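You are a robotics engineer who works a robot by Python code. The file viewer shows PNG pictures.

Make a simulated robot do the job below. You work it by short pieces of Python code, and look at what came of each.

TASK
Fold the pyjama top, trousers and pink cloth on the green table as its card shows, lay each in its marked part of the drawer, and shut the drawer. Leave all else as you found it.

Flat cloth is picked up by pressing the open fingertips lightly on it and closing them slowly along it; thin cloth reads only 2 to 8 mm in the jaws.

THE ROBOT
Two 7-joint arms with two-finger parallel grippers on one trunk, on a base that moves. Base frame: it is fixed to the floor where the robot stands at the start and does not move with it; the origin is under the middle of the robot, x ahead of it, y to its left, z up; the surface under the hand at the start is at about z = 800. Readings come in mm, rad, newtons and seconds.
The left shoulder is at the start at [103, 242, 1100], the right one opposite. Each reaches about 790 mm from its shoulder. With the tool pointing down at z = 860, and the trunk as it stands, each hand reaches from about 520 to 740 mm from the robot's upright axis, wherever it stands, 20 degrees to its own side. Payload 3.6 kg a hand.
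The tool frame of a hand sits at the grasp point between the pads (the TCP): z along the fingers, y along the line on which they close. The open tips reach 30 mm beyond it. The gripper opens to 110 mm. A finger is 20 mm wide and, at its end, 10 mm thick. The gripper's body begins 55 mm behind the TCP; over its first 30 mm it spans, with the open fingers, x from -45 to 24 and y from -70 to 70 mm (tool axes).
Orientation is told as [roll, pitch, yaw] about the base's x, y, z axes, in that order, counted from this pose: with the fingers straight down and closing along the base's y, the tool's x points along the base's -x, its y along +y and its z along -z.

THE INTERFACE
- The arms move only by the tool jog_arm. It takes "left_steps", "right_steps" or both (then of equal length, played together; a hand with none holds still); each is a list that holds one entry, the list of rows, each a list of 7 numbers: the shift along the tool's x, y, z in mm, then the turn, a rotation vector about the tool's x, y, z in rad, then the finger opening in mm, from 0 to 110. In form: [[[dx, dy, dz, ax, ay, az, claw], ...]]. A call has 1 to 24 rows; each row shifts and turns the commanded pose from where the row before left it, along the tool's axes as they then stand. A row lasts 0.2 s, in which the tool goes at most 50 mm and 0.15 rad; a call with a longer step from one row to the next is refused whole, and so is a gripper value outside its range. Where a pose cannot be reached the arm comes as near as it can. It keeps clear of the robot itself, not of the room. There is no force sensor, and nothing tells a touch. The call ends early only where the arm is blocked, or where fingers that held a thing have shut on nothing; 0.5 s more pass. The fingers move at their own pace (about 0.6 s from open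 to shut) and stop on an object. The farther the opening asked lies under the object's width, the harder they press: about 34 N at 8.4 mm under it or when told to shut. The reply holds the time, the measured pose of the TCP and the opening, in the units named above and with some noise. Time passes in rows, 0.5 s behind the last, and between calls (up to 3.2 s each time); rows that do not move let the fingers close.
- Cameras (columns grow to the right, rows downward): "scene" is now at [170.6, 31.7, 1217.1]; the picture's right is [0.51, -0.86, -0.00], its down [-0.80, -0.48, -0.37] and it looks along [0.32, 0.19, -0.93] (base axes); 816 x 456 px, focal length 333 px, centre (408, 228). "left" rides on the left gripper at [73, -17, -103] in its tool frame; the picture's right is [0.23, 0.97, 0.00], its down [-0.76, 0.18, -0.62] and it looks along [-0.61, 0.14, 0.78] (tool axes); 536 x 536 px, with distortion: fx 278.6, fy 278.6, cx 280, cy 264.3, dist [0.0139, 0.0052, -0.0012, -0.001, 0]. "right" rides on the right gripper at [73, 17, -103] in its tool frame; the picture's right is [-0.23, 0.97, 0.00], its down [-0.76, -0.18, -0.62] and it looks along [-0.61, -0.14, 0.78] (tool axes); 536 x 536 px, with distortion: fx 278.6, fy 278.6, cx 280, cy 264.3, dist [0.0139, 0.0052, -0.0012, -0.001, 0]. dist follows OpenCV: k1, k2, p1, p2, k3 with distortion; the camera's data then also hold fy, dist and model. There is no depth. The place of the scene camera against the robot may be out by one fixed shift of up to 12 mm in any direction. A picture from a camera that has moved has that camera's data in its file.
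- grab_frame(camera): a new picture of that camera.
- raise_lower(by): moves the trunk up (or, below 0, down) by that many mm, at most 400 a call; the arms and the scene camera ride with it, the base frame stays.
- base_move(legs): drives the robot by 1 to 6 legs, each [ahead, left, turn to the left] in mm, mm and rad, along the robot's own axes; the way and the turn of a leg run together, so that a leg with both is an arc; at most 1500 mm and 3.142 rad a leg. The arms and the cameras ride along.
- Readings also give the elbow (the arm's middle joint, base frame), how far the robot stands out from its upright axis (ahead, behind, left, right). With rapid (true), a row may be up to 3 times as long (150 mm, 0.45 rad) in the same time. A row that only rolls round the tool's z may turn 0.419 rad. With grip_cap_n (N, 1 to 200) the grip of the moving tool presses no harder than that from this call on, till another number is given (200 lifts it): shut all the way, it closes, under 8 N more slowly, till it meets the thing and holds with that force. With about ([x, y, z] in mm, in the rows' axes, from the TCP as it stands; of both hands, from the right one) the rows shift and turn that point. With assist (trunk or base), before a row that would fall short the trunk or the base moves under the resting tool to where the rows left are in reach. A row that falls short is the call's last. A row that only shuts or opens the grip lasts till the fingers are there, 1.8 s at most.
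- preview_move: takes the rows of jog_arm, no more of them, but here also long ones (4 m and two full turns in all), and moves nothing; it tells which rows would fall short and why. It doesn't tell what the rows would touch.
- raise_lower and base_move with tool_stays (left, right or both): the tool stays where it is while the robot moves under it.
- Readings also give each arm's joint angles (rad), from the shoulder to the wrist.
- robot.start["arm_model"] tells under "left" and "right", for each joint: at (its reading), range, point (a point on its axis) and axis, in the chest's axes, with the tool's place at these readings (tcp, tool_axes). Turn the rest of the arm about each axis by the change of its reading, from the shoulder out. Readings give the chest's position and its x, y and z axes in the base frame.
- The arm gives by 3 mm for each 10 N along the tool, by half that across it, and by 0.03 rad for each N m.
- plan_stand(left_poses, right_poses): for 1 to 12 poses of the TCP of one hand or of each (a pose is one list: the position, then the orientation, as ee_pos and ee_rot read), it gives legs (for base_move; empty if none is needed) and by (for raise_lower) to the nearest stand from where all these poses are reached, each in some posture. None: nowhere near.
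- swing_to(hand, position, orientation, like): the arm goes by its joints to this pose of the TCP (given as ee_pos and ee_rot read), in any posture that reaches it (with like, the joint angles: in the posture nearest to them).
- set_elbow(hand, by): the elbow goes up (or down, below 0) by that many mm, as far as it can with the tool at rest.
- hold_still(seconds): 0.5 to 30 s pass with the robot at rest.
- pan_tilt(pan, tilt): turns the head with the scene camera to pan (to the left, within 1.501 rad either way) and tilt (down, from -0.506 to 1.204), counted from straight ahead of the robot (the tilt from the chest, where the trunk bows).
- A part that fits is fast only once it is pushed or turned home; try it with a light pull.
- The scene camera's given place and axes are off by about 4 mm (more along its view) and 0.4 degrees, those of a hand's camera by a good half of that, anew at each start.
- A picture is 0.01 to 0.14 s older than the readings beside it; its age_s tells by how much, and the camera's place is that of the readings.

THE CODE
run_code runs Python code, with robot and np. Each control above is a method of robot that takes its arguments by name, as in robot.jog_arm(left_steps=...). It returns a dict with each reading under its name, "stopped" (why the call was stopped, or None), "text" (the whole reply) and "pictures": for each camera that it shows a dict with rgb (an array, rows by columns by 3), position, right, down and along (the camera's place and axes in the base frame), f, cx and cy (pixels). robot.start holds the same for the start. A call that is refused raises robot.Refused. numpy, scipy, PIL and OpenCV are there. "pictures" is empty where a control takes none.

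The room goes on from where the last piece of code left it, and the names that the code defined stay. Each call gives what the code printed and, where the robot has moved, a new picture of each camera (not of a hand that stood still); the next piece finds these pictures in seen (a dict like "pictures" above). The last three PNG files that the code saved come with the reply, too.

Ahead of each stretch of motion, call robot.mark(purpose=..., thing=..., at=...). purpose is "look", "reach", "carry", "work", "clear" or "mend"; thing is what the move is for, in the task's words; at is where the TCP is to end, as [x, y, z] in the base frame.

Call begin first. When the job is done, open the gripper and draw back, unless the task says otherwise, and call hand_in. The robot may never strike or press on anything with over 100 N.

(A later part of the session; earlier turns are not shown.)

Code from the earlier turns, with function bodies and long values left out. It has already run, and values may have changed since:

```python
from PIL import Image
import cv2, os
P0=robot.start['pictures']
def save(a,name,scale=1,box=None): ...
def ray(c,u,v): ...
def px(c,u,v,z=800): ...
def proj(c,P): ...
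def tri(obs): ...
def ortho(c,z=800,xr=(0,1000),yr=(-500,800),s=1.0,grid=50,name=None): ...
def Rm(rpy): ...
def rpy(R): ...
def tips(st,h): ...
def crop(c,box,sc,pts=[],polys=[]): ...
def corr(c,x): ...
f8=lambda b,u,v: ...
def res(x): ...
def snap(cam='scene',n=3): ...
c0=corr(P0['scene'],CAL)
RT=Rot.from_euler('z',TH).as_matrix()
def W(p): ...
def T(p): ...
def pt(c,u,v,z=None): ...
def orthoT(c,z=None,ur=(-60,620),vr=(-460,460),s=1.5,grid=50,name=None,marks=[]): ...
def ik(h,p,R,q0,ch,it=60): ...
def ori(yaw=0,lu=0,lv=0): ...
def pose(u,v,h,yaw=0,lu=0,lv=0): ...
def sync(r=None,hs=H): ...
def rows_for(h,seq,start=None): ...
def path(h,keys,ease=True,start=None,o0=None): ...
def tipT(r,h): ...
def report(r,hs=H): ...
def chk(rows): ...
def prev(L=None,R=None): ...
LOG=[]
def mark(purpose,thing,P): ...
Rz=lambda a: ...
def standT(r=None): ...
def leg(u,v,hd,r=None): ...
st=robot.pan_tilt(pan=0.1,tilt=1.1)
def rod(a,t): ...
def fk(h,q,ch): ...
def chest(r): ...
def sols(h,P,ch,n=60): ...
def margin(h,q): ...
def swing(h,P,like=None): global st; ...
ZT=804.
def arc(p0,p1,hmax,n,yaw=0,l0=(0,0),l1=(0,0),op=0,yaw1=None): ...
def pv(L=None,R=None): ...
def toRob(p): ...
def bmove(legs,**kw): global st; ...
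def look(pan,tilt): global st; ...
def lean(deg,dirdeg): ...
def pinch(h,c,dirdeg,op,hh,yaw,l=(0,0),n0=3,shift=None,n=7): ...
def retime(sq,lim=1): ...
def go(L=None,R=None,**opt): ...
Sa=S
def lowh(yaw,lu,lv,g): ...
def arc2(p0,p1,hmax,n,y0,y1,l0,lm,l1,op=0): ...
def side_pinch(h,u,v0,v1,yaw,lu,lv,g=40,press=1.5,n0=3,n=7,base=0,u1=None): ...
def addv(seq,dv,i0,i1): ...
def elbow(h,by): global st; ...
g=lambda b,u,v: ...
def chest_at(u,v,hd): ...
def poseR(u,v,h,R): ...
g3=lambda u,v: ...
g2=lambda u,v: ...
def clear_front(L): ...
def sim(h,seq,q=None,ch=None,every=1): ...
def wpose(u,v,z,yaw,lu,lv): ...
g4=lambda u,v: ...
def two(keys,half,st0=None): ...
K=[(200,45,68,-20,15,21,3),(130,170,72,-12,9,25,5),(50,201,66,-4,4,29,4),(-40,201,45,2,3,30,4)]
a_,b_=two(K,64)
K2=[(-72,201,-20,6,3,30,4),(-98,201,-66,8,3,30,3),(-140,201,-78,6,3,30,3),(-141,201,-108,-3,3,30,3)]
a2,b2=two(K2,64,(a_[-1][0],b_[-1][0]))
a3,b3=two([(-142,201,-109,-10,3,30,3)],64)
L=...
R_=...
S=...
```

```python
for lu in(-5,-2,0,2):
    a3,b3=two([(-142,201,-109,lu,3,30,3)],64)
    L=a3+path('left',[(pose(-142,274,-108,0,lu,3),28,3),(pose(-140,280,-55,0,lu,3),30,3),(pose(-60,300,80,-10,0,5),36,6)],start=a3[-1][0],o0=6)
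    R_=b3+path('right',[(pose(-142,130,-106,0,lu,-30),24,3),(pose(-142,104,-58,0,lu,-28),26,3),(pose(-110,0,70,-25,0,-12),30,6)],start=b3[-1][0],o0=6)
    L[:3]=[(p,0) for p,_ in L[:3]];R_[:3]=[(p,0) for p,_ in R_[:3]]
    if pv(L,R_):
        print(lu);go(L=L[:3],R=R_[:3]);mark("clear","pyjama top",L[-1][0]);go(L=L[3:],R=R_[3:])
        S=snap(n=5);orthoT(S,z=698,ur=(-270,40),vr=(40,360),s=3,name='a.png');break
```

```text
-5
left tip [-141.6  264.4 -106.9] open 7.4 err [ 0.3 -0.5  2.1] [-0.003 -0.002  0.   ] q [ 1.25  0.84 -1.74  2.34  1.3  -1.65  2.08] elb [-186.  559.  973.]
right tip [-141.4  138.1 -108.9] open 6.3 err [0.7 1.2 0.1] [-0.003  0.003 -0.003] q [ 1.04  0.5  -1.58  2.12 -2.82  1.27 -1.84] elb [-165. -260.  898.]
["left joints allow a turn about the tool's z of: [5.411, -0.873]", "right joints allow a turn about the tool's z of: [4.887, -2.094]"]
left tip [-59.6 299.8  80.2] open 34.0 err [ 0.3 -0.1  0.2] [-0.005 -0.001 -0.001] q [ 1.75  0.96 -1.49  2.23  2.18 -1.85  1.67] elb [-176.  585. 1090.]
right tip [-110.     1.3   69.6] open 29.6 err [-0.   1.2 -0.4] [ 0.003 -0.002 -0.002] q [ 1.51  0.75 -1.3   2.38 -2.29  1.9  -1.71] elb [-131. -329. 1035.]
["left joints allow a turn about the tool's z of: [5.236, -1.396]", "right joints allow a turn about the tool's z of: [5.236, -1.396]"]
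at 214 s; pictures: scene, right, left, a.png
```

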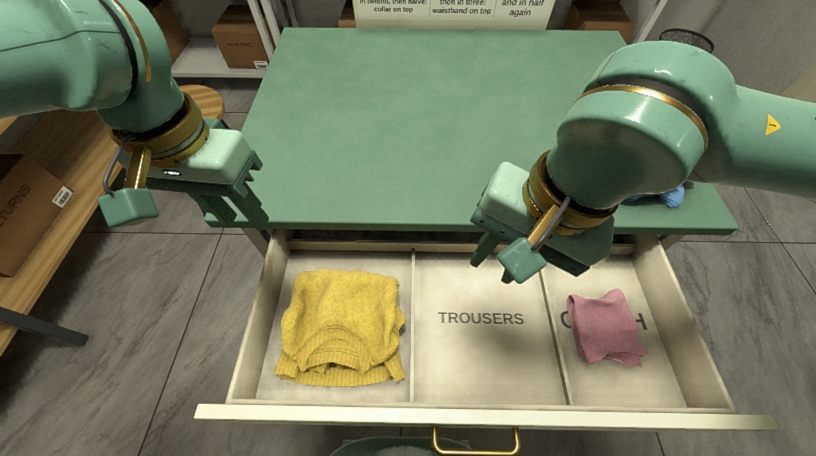

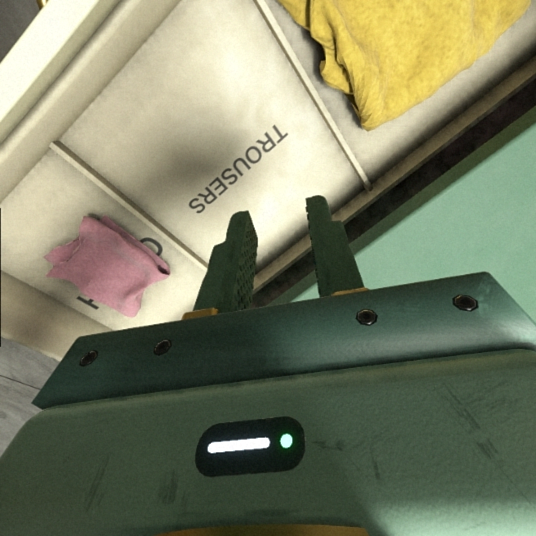

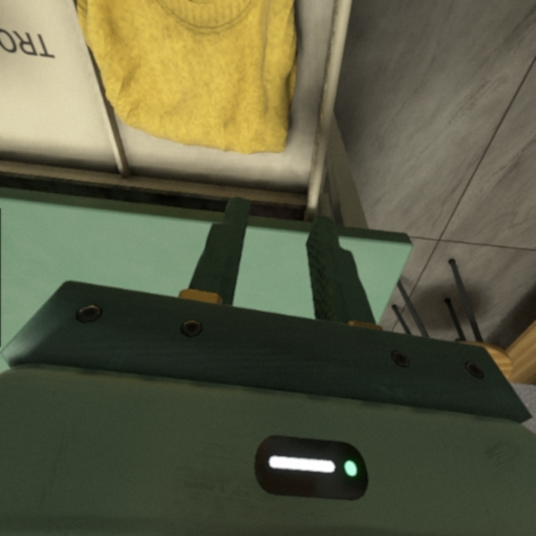

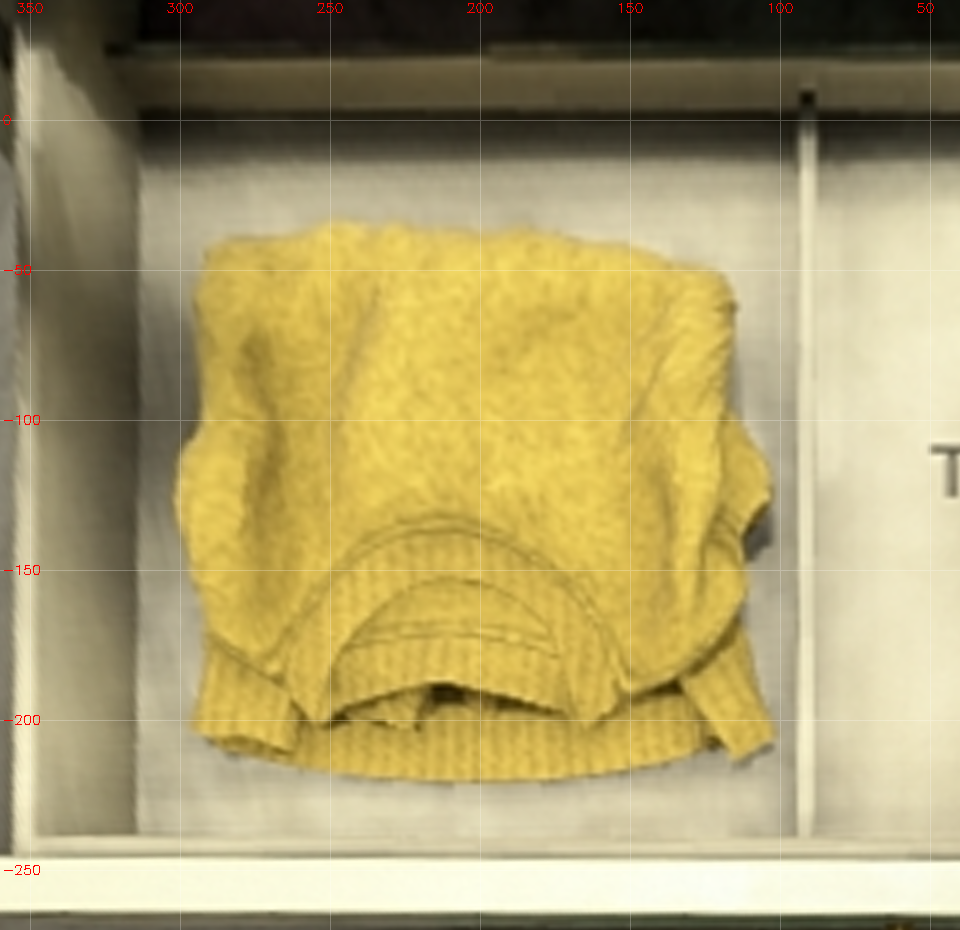

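```python
CR=snap('right');CL=snap('left')
Image.fromarray(np.hstack([crop(S,(265,255,425,400),5),cv2.resize(crop(CR,(260,0,420,145),5),None,fx=1,fy=1)])).save('a.png')
Image.fromarray(np.hstack([orthoT(c,z=698,ur=(-270,40),vr=(60,340),s=2.5) for c in(CL,CR)])).save('b.png')
```

```text
at 214 s; pictures: a.png, b.png
```

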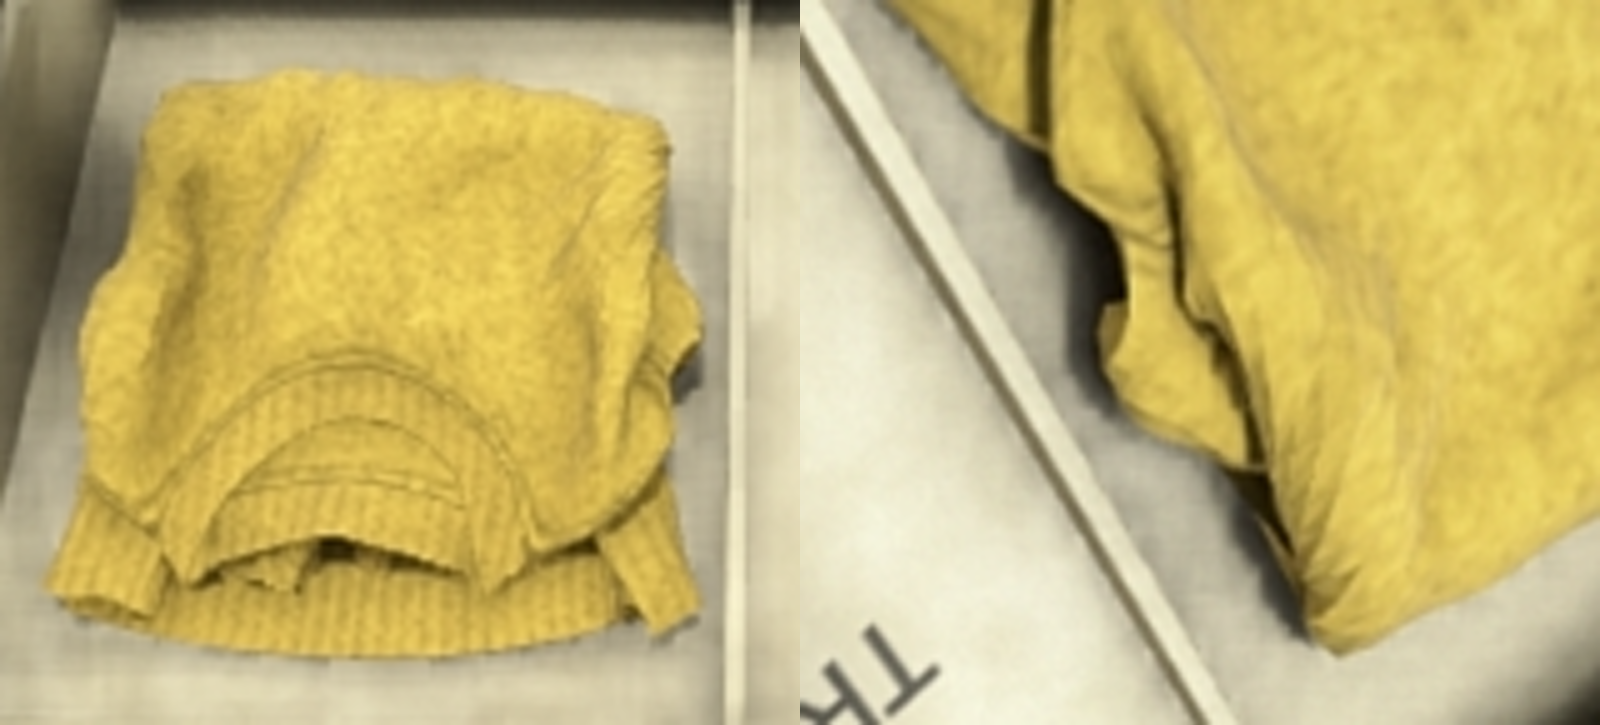

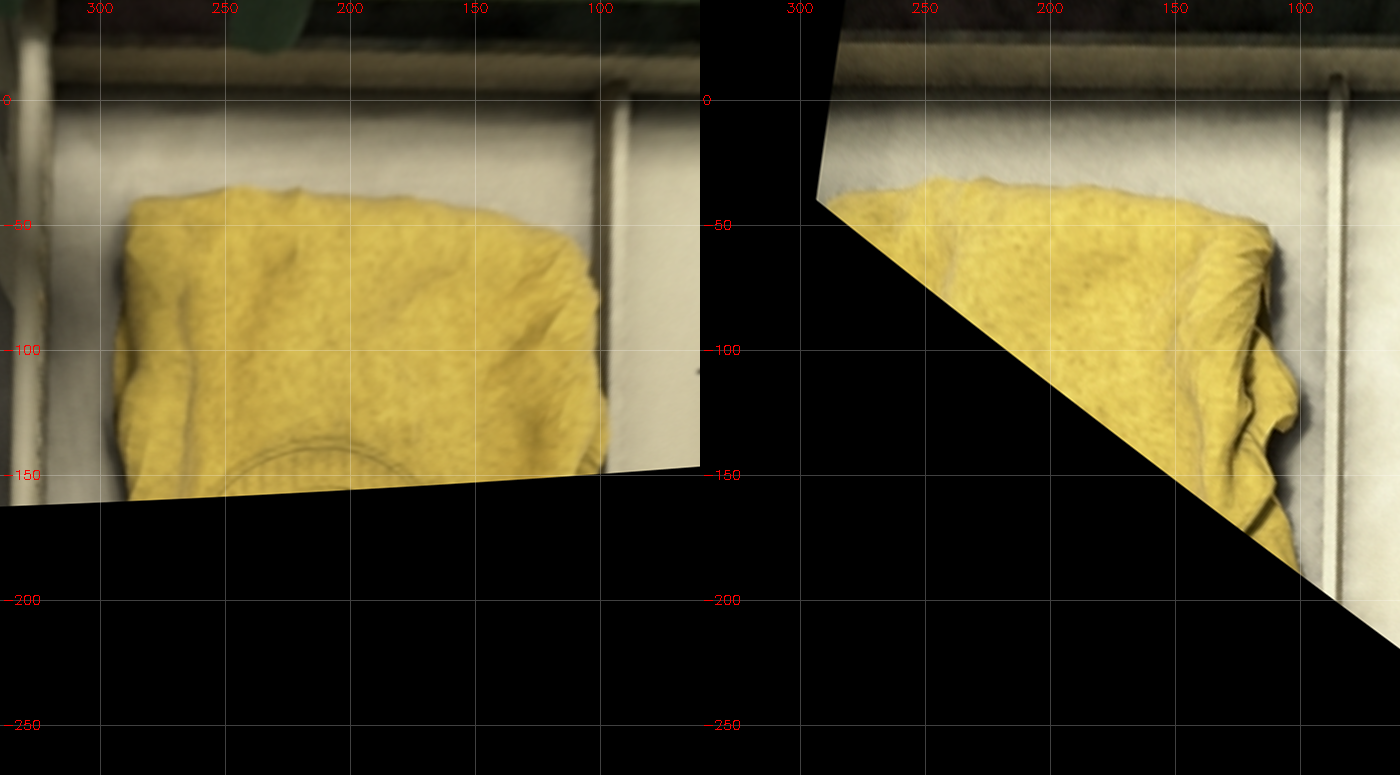

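```python
R_=path('right',[(pose(-150,60,-20,-75,0,-4),70,7),(pose(-159,84,-98,-90),70,4),(pose(-159,102,-103,-90),70,2),(pose(-159,108,-114,-90),70,2),(pose(-159,122,-114,-90),70,3),(pose(-159,106,-108,-90),70,2),(pose(-155,85,-70,-90),70,2),(pose(-110,-60,20,-75,0,-8),20,6)])
if pv(R=R_):
    mark("work","tuck in the top's right side",pose(-159,122,-114));go(R=R_[:18])
    mark("clear","pyjama top",R_[-1][0]);go(R=R_[18:])
    S=snap(n=5);orthoT(S,z=698,ur=(-270,40),vr=(40,360),s=3,name='a.png')
```

```text
right tip [-158.4  122.  -114.7] open 69.6 err [ 0.6 -0.  -0.7] [ 0.002 -0.003 -0.002] q [ 1.44  0.13 -1.9   1.95 -2.56  1.66 -0.13] elb [ -83. -149.  977.]
["right joints allow a turn about the tool's z of: [3.316, -3.491]"]
right tip [-109.7  -59.8   20.2] open 20.4 err [0.2 0.1 0.2] [ 0.003 -0.005 -0.   ] q [ 1.8   0.94 -1.79  2.41 -2.18  1.52 -0.79] elb [-163. -372. 1090.]
["right joints allow a turn about the tool's z of: [4.363, -2.443]"]
at 220 s; pictures: scene, right, a.png
```

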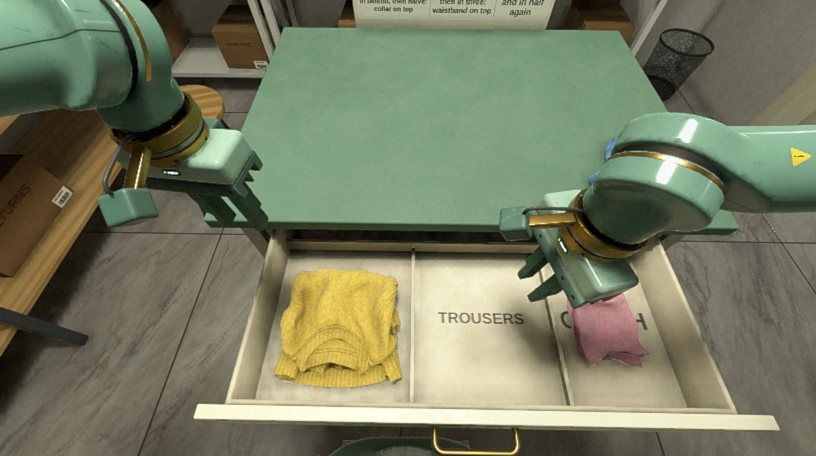

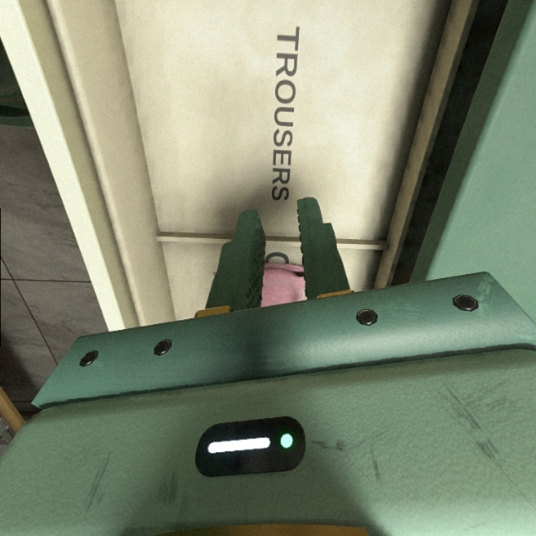

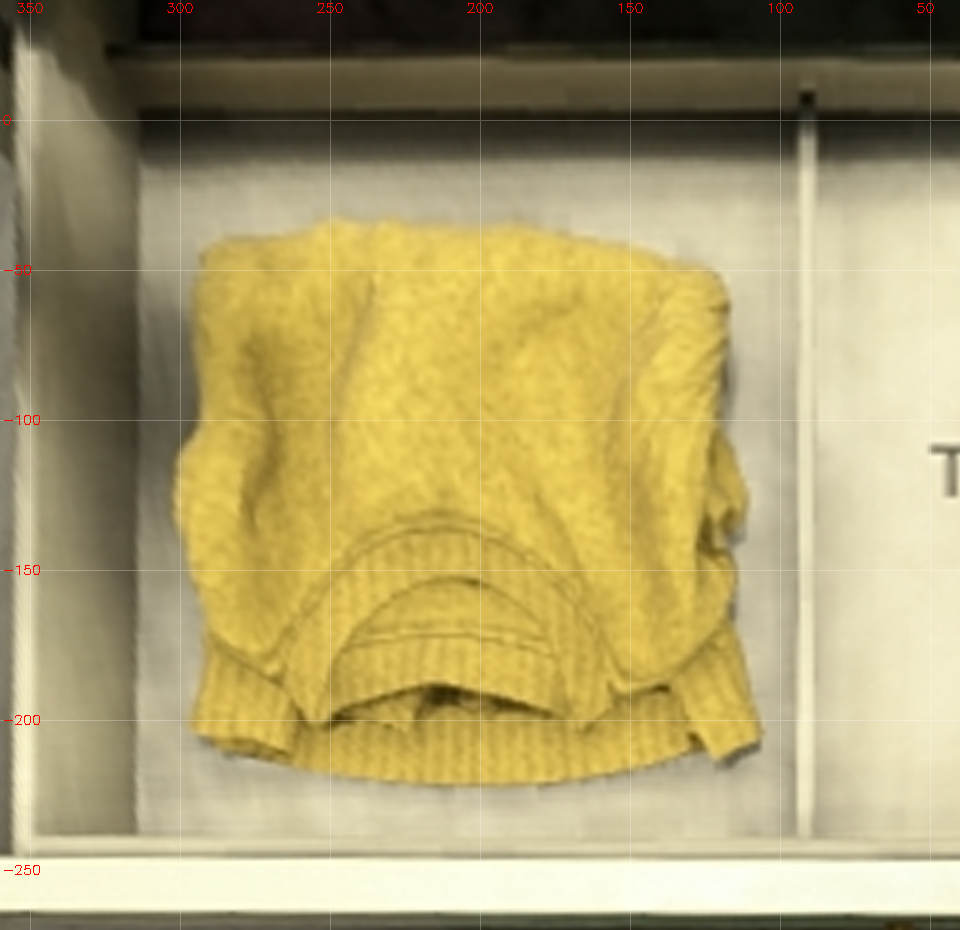

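```python
def trunk(by,**kw):
    global st
    st=robot.raise_lower(by=by,**kw);sync();report(st);print(T(st['chest position']).round(),np.round(st['chest axes'],3),st['trunk travel left (down, up)'],st['stands out'])
mark("reach","drawer front",pose(-285,-100,-60))
trunk(160)
```

```text
left tip [-59.5 299.7 239.5] open 34.0 err [0. 0. 0.] [0. 0. 0.] q [ 1.73  0.88 -1.65  2.02  2.17 -1.74  1.5 ] elb [-208.  567. 1275.]
right tip [-109.3  -59.9  178.6] open 20.4 err [0. 0. 0.] [0. 0. 0.] q [ 1.53  0.89 -1.64  2.21 -2.18  1.61 -0.98] elb [-206. -363. 1231.]
[-445.  102. 1263.] [[ 0.98   0.176 -0.089]
 [-0.177  0.984  0.   ]
 [ 0.087  0.016  0.996]] [-376.0, 387.0] [480.0, 330.0, 530.0, 530.0]
at 223 s; pictures: scene, right, left
```

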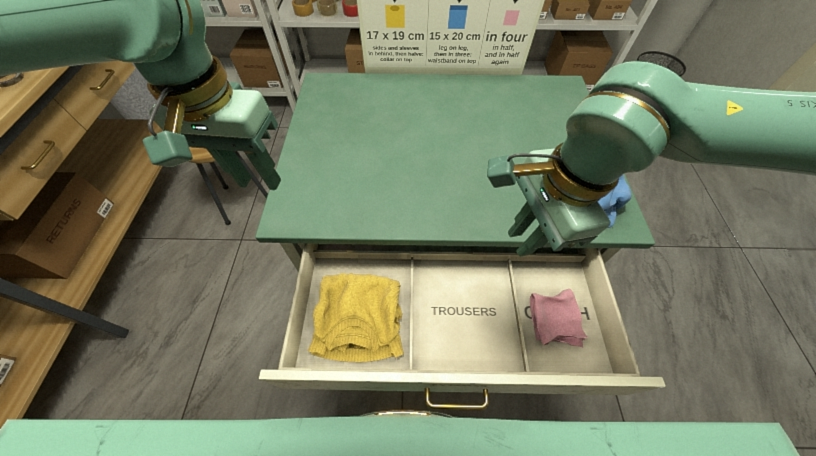

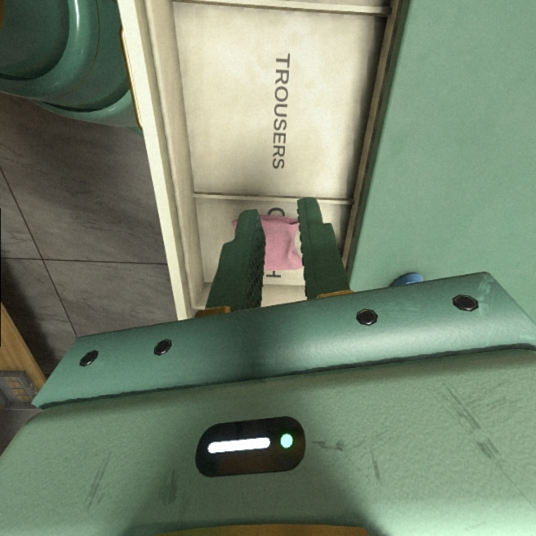

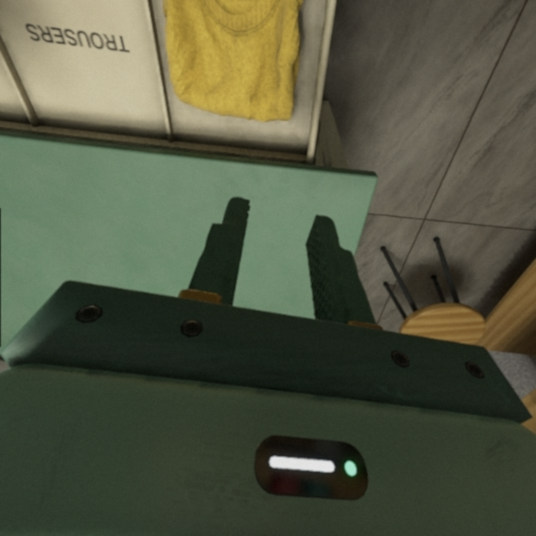

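```python
R_=path('right',[(pose(-175,-110,35,-135,-12),8,8),(pose(-280,-118,2,-172,-30),0,5),(pose(-296,-118,-30,-180,-35),0,2),(pose(-284,-118,-60,-180,-35),0,2)])
P_=path('right',[(pose(-262,-118,-60,-180,-35),0,2),(pose(-25,-118,-60,-180,-35),0,12),(pose(-8,-118,-60,-180,-35),0,3)],start=R_[-1][0],o0=0)
if pv(R=R_+P_):
    go(R=R_);mark("work","push the drawer shut",P_[-1][0]);go(R=P_)
```

```text
right hand would fall short: row 5, 6, 7, 8, 9, 10, 11, 12, 13, 14, 15, 16, 17 (row 5: joint 3, 5 at its end (1 is at the shoulder); short by 47.0 mm and 0.279 rad; another posture of the arm reaches the last pose; with assist the robot looks for a place from which the rows are in reach)
at 223 s; pictures: scene
```

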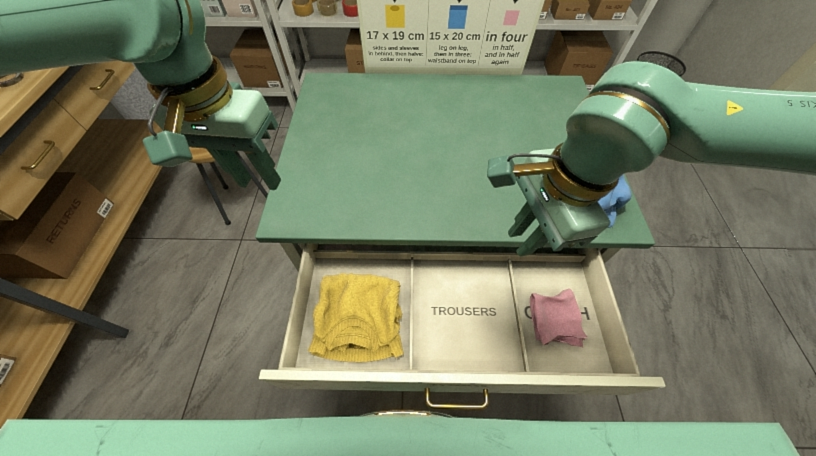

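```python
R_=path('right',[(pose(-185,-85,50,-125,-3),8,7),(pose(-278,-90,5,-160,-4),0,4),(pose(-294,-90,-28,-175,-4),0,2),(pose(-288,-90,-58,-180,-4),0,2)])
P_=path('right',[(pose(-268,-90,-58,-180,-4),0,2),(pose(-140,-90,-60,-180,-15),0,6),(pose(-30,-90,-62,-180,-32),0,6),(pose(-10,-90,-62,-180,-33),0,3)],start=R_[-1][0],o0=0)
if pv(R=R_+P_):
    go(R=R_);mark("work","push the drawer shut",P_[-1][0]);go(R=P_)
```

```text
right hand would fall short: row 5, 6, 7, 8, 9, 10, 11, 12, 13, 14, 15, 16 (row 5: joint 3, 5 at its end (1 is at the shoulder); short by 11.0 mm and 0.052 rad; another posture of the arm reaches the last pose; with assist the robot looks for a place from which the rows are in reach)
at 223 s; pictures: scene
```

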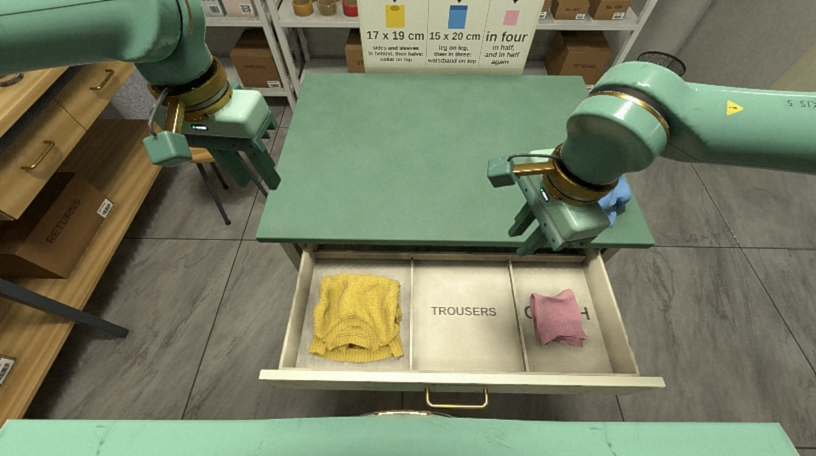

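```python
ch=chest(st);Pg=pose(-270,-95,45,0,-8)
qg,e,_=ik('right',*Pg,[1.0,0.9,-1.5,2.2,1.2,-1.6,1.9],ch);print(qg.round(2),e)
def swsim(h,qg):
    q0=np.array(st[h+'_joint angles'])
    for t in np.linspace(0,1,9):
        p,R,pts,_=fk(h,q0+(qg-q0)*t,chest(st));print((T(p+30*R[:,2])-[0,0,ZT]).round(),(R[:,2]@RT).round(2),T(pts[3]).round())
swsim('right',qg)
sq=[(pose(-294,-90,-28,0,-10),0),(pose(-288,-90,-58,0,-10),0),(pose(-140,-90,-60,0,-20),0),(pose(5,-90,-62,0,-33),0)]
sim('right',sq,qg)
```

```text
[ 0.82  0.97 -1.74  2.49  1.04 -1.83  2.23] 15.43405262137038
[-110.  -60.  179.] [ 0.    0.14 -0.99] [-206. -363. 1231.]
[-174.   20.  184.] [-0.21  0.5  -0.84] [-212. -365. 1212.]
[-208.   84.  225.] [-0.28  0.79 -0.54] [-219. -367. 1194.]
[-195.  121.  266.] [-0.13  0.96 -0.25] [-228. -369. 1177.]
[-151.  123.  269.] [ 0.18  0.97 -0.14] [-239. -371. 1160.]
[-113.   93.  221.] [ 0.46  0.84 -0.28] [-251. -373. 1145.]
[-119.   39.  141.] [ 0.55  0.6  -0.59] [-264. -375. 1132.]
[-177.  -30.   68.] [ 0.4   0.29 -0.87] [-278. -377. 1120.]
[-263. -101.   35.] [ 0.13 -0.03 -0.99] [-292. -379. 1109.]
0 [ 0.65  0.91 -1.83  2.34  0.69 -1.67  2.21] 0.0 [-314. -367. 1076.] [-332.  -90.  993.]
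1 [ 0.64  0.87 -1.84  2.23  0.63 -1.56  2.17] 0.0 [-312. -359. 1068.] [-326.  -90.  963.]
2 [ 0.83  0.8  -1.75  1.99  0.67 -1.37  1.98] 0.0 [-267. -343. 1082.] [-215.  -90.  951.]
3 [ 0.92  0.66 -1.69  1.61  0.52 -1.11  1.84] 0.0 [-230. -306. 1080.] [-115.  -90.  927.]
at 223 s; pictures: none, as the robot has not moved
```

```python
Pg=pose(-235,-95,40,-10,-5)
qg,e,_=ik('right',*Pg,[1.0,0.9,-1.6,2.2,1.2,-1.7,1.9],ch);print(qg.round(2),e)
swing('right',Pg,qg)
R_=path('right',[(pose(-284,-90,-5,-5,-6),0,3),(pose(-294,-90,-32,0,-8),0,2),(pose(-288,-90,-58,0,-10),0,2)])
P_=path('right',[(pose(-268,-90,-58,0,-10),0,2),(pose(-140,-90,-60,0,-20),0,6),(pose(-30,-90,-62,0,-33),0,6),(pose(-12,-90,-62,0,-34),0,3)],start=R_[-1][0],o0=0)
if pv(R=R_+P_):
    go(R=R_);mark("work","push the drawer shut",P_[-1][0]);go(R=P_)
```

```text
[ 0.87  0.97 -1.65  2.43  1.18 -1.76  2.27] 0.03949055172730494
right tip [-235.   -94.9   40. ] open 20.4 err [-0.1  0.1  0. ] [-0.001 -0.001 -0.002] q [ 0.85  0.96 -1.62  2.43  1.18 -1.77  2.27] elb [-285. -378. 1114.]
right tip [-288.7  -90.1  -58.5] open 0.0 err [-0.7 -0.1 -0.4] [-0.002  0.002 -0.001] q [ 0.62  0.88 -1.81  2.23  0.64 -1.57  2.16] elb [-317. -360. 1066.]
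["right joints allow a turn about the tool's z of: [2.443, -5.585]"]
right tip [-18.  -90.8 -62.2] open 0.0 err [-5.6 -0.7  0.1] [-0.004  0.017 -0.003] q [ 0.87  0.69 -1.67  1.68  0.49 -1.17  1.88] elb [-243. -314. 1075.]
["right joints allow a turn about the tool's z of: [2.443, -5.585]"]
at 233 s; pictures: scene, right
```

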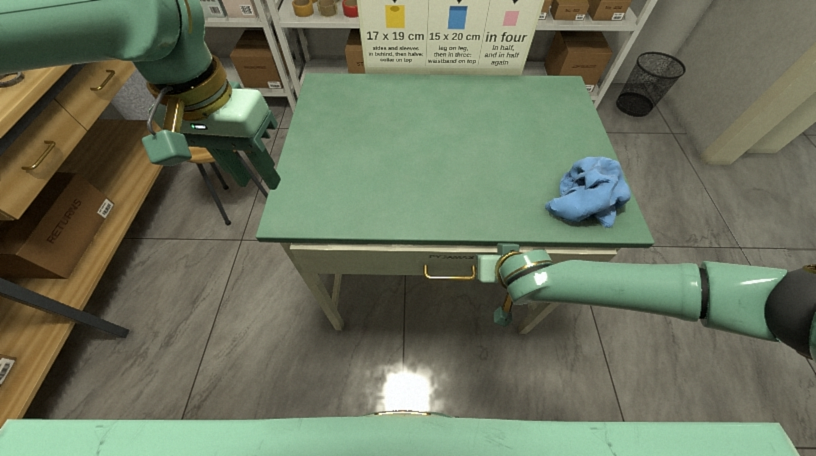

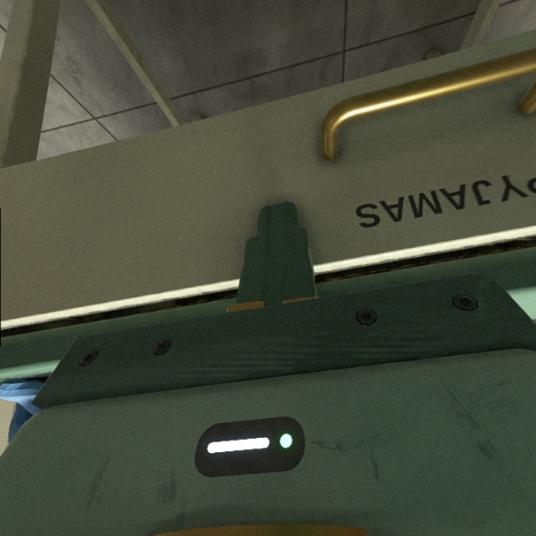

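```python
go(R=path('right',[(pose(6,-90,-62,0,-34),0,3)]))
R_=path('right',[(pose(-45,-95,-50,0,-30),10,3),(pose(-75,-120,50,0,-18),30,4),(pose(-150,-300,200,0,-5),44,7)])
if pv(R=R_):
    mark("clear","drawer front",R_[-1][0]);go(R=R_)
    mark("reach","trousers",pose(100,-250,120))
    bmove([leg(-270,0,0)]);look(-0.2,1.15)
    S=snap(n=6);Image.fromarray(crop(S,(470,150,750,390),4)).save('a.png')
```

```text
right tip [  0.4 -91.  -62.1] open 0.0 err [-5.2 -0.8  0.1] [-0.004  0.015 -0.004] q [ 0.89  0.67 -1.66  1.62  0.51 -1.13  1.83] elb [-235. -308. 1077.]
["right joints allow a turn about the tool's z of: [2.443, -5.585]"]
right tip [-150.3 -299.9  200.2] open 45.1 err [-0.3  0.1  0.2] [ 0.    -0.002  0.003] q [ 1.36  1.64 -1.43  2.29  1.92 -1.64  1.16] elb [-413. -452. 1263.]
["right joints allow a turn about the tool's z of: [1.745, -4.189]"]
t 240.2 stand [-2.635e+02 -3.700e+00  1.000e-01] stopped None
['stands out: [480.0, 290.0, 530.0, 620.0]']
left [155.1 192.7 240. ]
right [  60.8 -406.1  199.7]
at 241 s; pictures: scene, right, left, a.png
```

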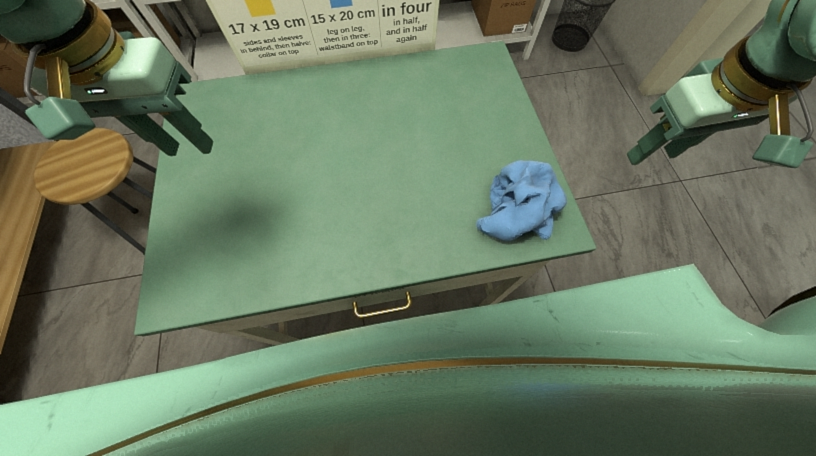

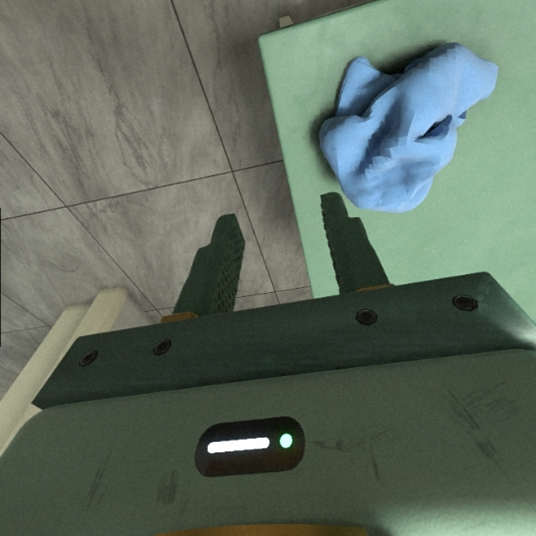

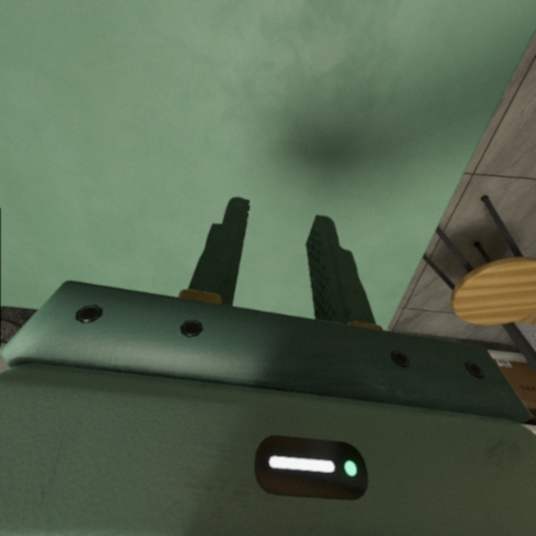

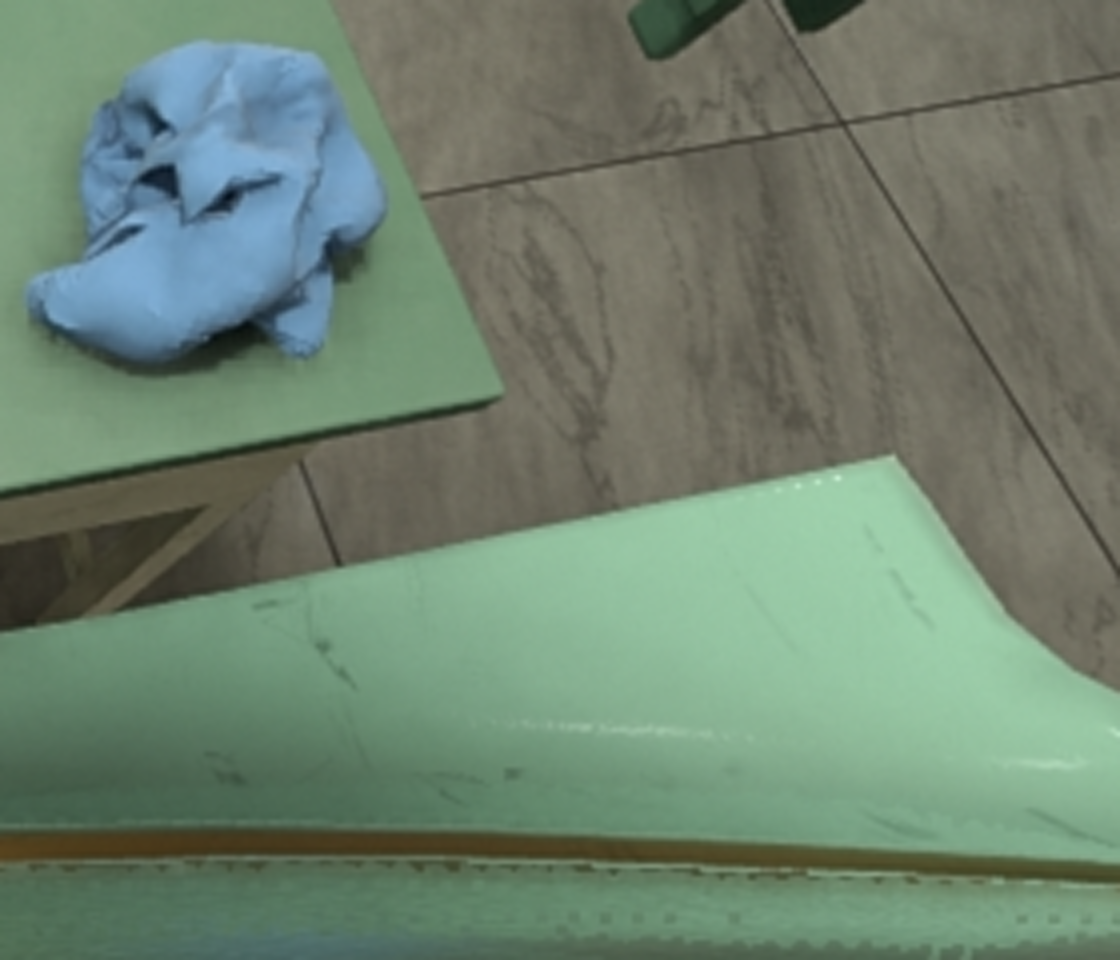

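```python
CR=snap('right',n=6)
Image.fromarray(np.hstack([crop(CR,(305,25,515,235),4),crop(P0['right'],(70,80,280,290),4)])).save('a.png')
print([ (i,list(x['pictures'].keys())) for i,x in enumerate(LOG) if x.get('pictures')][:5])
Image.fromarray(np.hstack([crop(c0,(510,165,700,315),4),crop(Sa,(480,200,640,350),4)])).save('b.png')
```

```text
[]
at 241 s; pictures: a.png, b.png
```

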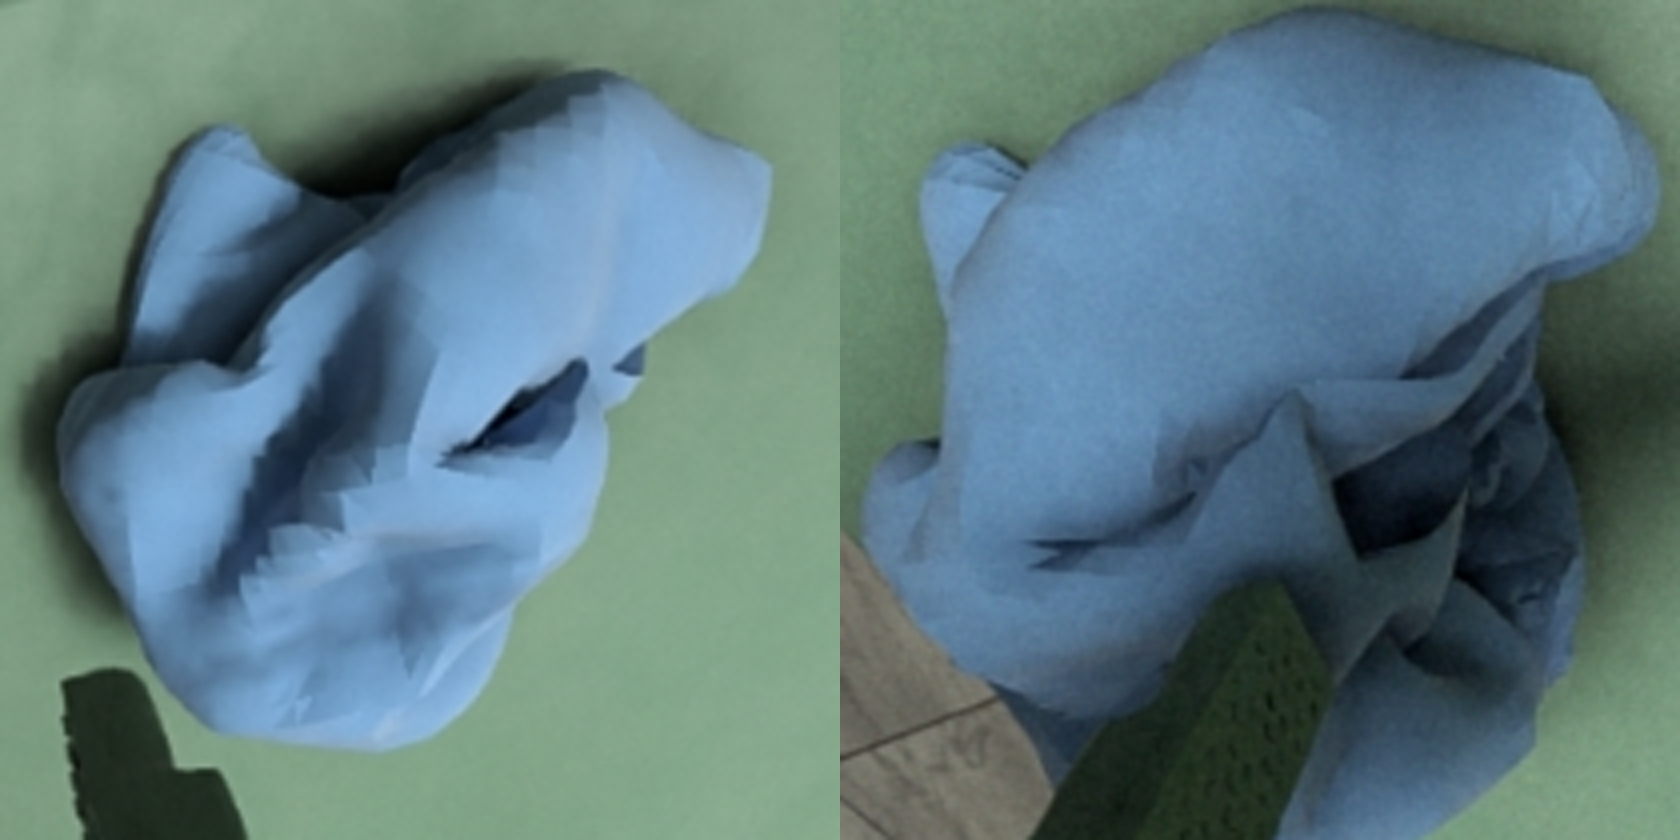

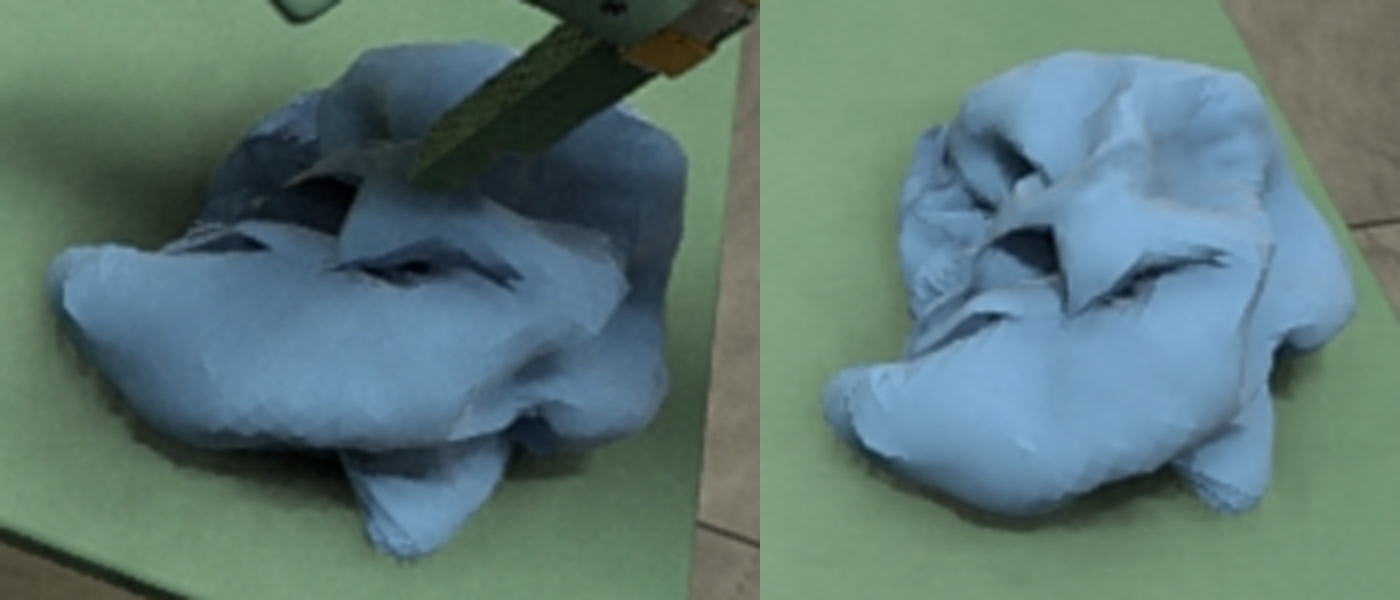

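```python
R_=path('right',[(pose(135,-255,105,-50,0,5),44,8)])
if pv(R=R_):
    mark("reach","trousers",R_[-1][0]);go(R=R_)
    CR=snap('right',n=6);save(CR,'a.png',3,(60,0,480,330))
```

```text
right tip [ 134.3 -254.7  105.1] open 45.1 err [-0.7  0.4  0.1] [-0.005  0.001  0.003] q [ 1.29  0.93 -1.57  2.01  1.76 -1.8   2.55] elb [ -16. -475. 1185.]
["right joints allow a turn about the tool's z of: [0.349, -5.585]"]
at 244 s; pictures: scene, right, a.png
```

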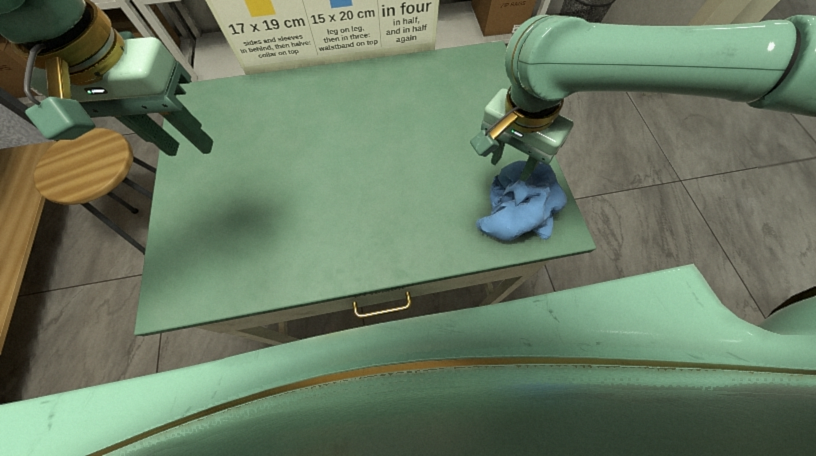

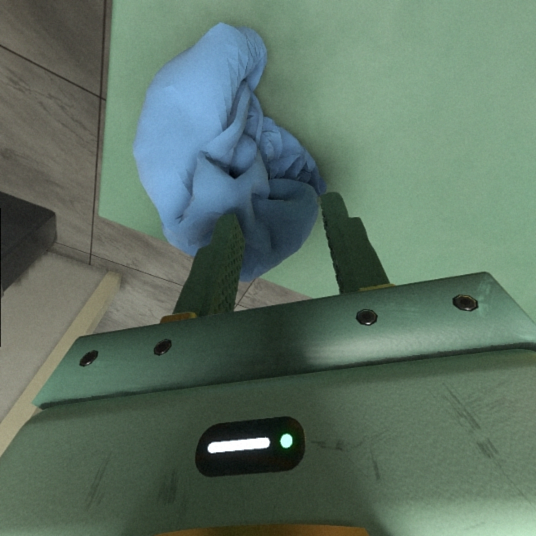

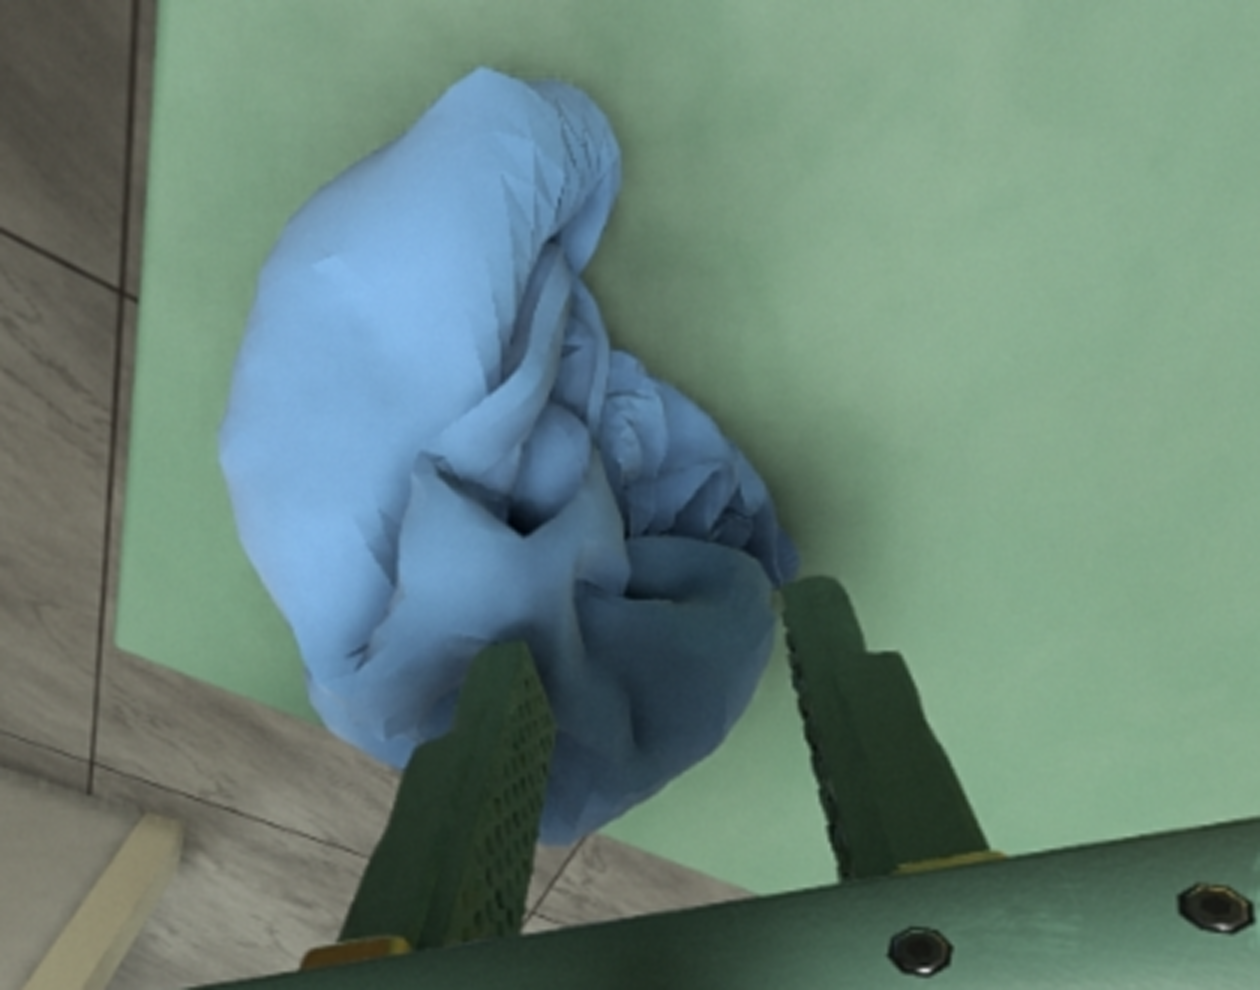

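```python
h3=lambda u,v:(60+u/3-.5,v/3-.5);s4=lambda u,v:(470+u/4-.5,150+v/4-.5)
for a_,b_,c_ in(((422,455),(186,222),(1069,315)),((520,532),(176,165),(1052,227)),((592,450),(133,183),(988,240)),((622,425),(97,222),(930,285))):
    p,e=tri([(CR,*h3(*a_)),(S,*s4(*b_)),(Sa,480+(c_[0]-760)/4-.5,200+c_[1]/4-.5)]);print((T(p)-[0,0,ZT]).round(),e)
```

```text
[  81. -259.   62.] [array([ 0.6, -2. ]), array([ 0.5, -0.2]), array([ 0.3, -0.1])]
[ 104. -258.   74.] [array([ 0.8, -2.5]), array([ 0.5, -0.5]), array([0.5, 0.2])]
[ 112. -248.   49.] [array([-0.1, -0.1]), array([ 0.6, -1. ]), array([-0.8,  1.4])]
[ 120. -252.   -4.] [array([ 5.1, -8.5]), array([ 2.8, -1.5]), array([1.5, 1.2])]
at 244 s; pictures: none, as the robot has not moved
```

```python
R_=path('right',[(pose(112,-282,85,-35),52,3),(pose(112,-282,44,-35),52,3),(None,0,4),(None,0,1)])
U_=path('right',[(pose(125,-265,170,-30,0,-8),0,5),(pose(190,-150,380,-15,-18,-40),0,8),(pose(240,-60,520,0,-30,-65),0,7)],start=R_[-1][0],o0=0)
if pv(R=R_+U_):
    go(R=R_)
    mark("work","lift the trousers to open them out",U_[-1][0]);go(R=U_)
    look(-0.05,0.62)
```

```text
right tip [ 111.3 -281.7   44.3] open 5.9 err [-0.7  0.4  0.3] [-0.005 -0.     0.001] q [ 1.09  1.04 -1.53  1.98  1.56 -1.53  2.07] elb [ -57. -497. 1163.]
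["right joints allow a turn about the tool's z of: [0.873, -5.061]"]
right tip [239.4 -59.5 519.9] open 5.2 err [-0.6  0.5  0. ] [-0.007 -0.001 -0.002] q [ 1.48  0.81 -0.89  1.94  1.96 -1.04  1.39] elb [  18. -454. 1240.]
["right joints allow a turn about the tool's z of: [2.443, -4.538]"]
at 258 s; pictures: scene, right
```

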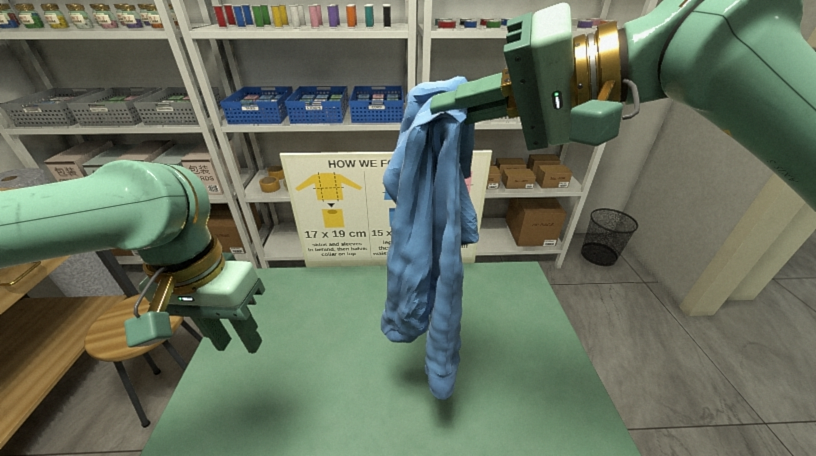

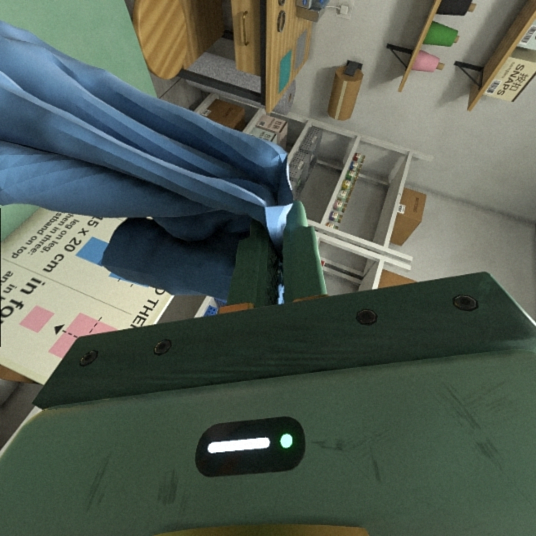

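```python
report(st)
S=snap(n=8);CR=snap('right',n=6);CL=snap('left',n=4)
def enh(a,lo=0.5,hi=99.5,g=0.75):
    a=a.astype(float);l,h_=np.percentile(a,[lo,hi]);return (np.clip((a-l)/(h_-l),0,1)**g*255).astype(np.uint8)
Image.fromarray(enh(crop(S,(350,60,520,410),4))).save('a.png');Image.fromarray(enh(crop(CR,(0,10,330,330),3.5),g=0.6)).save('b.png');save(CL,'c.png',1.5)
```

```text
left tip [154.7 193.2 240. ] open 34.0 err [-0.4  0.5  0. ] [0. 0. 0.] q [ 1.73  0.88 -1.65  2.02  2.17 -1.74  1.5 ] elb [   7.  462. 1275.]
right tip [239.1 -59.7 520. ] open 5.2 err [-1.   0.4  0.1] [-0.004  0.001 -0.003] q [ 1.48  0.81 -0.89  1.94  1.96 -1.03  1.4 ] elb [  18. -454. 1240.]
at 262 s; pictures: a.png, b.png, c.png
```

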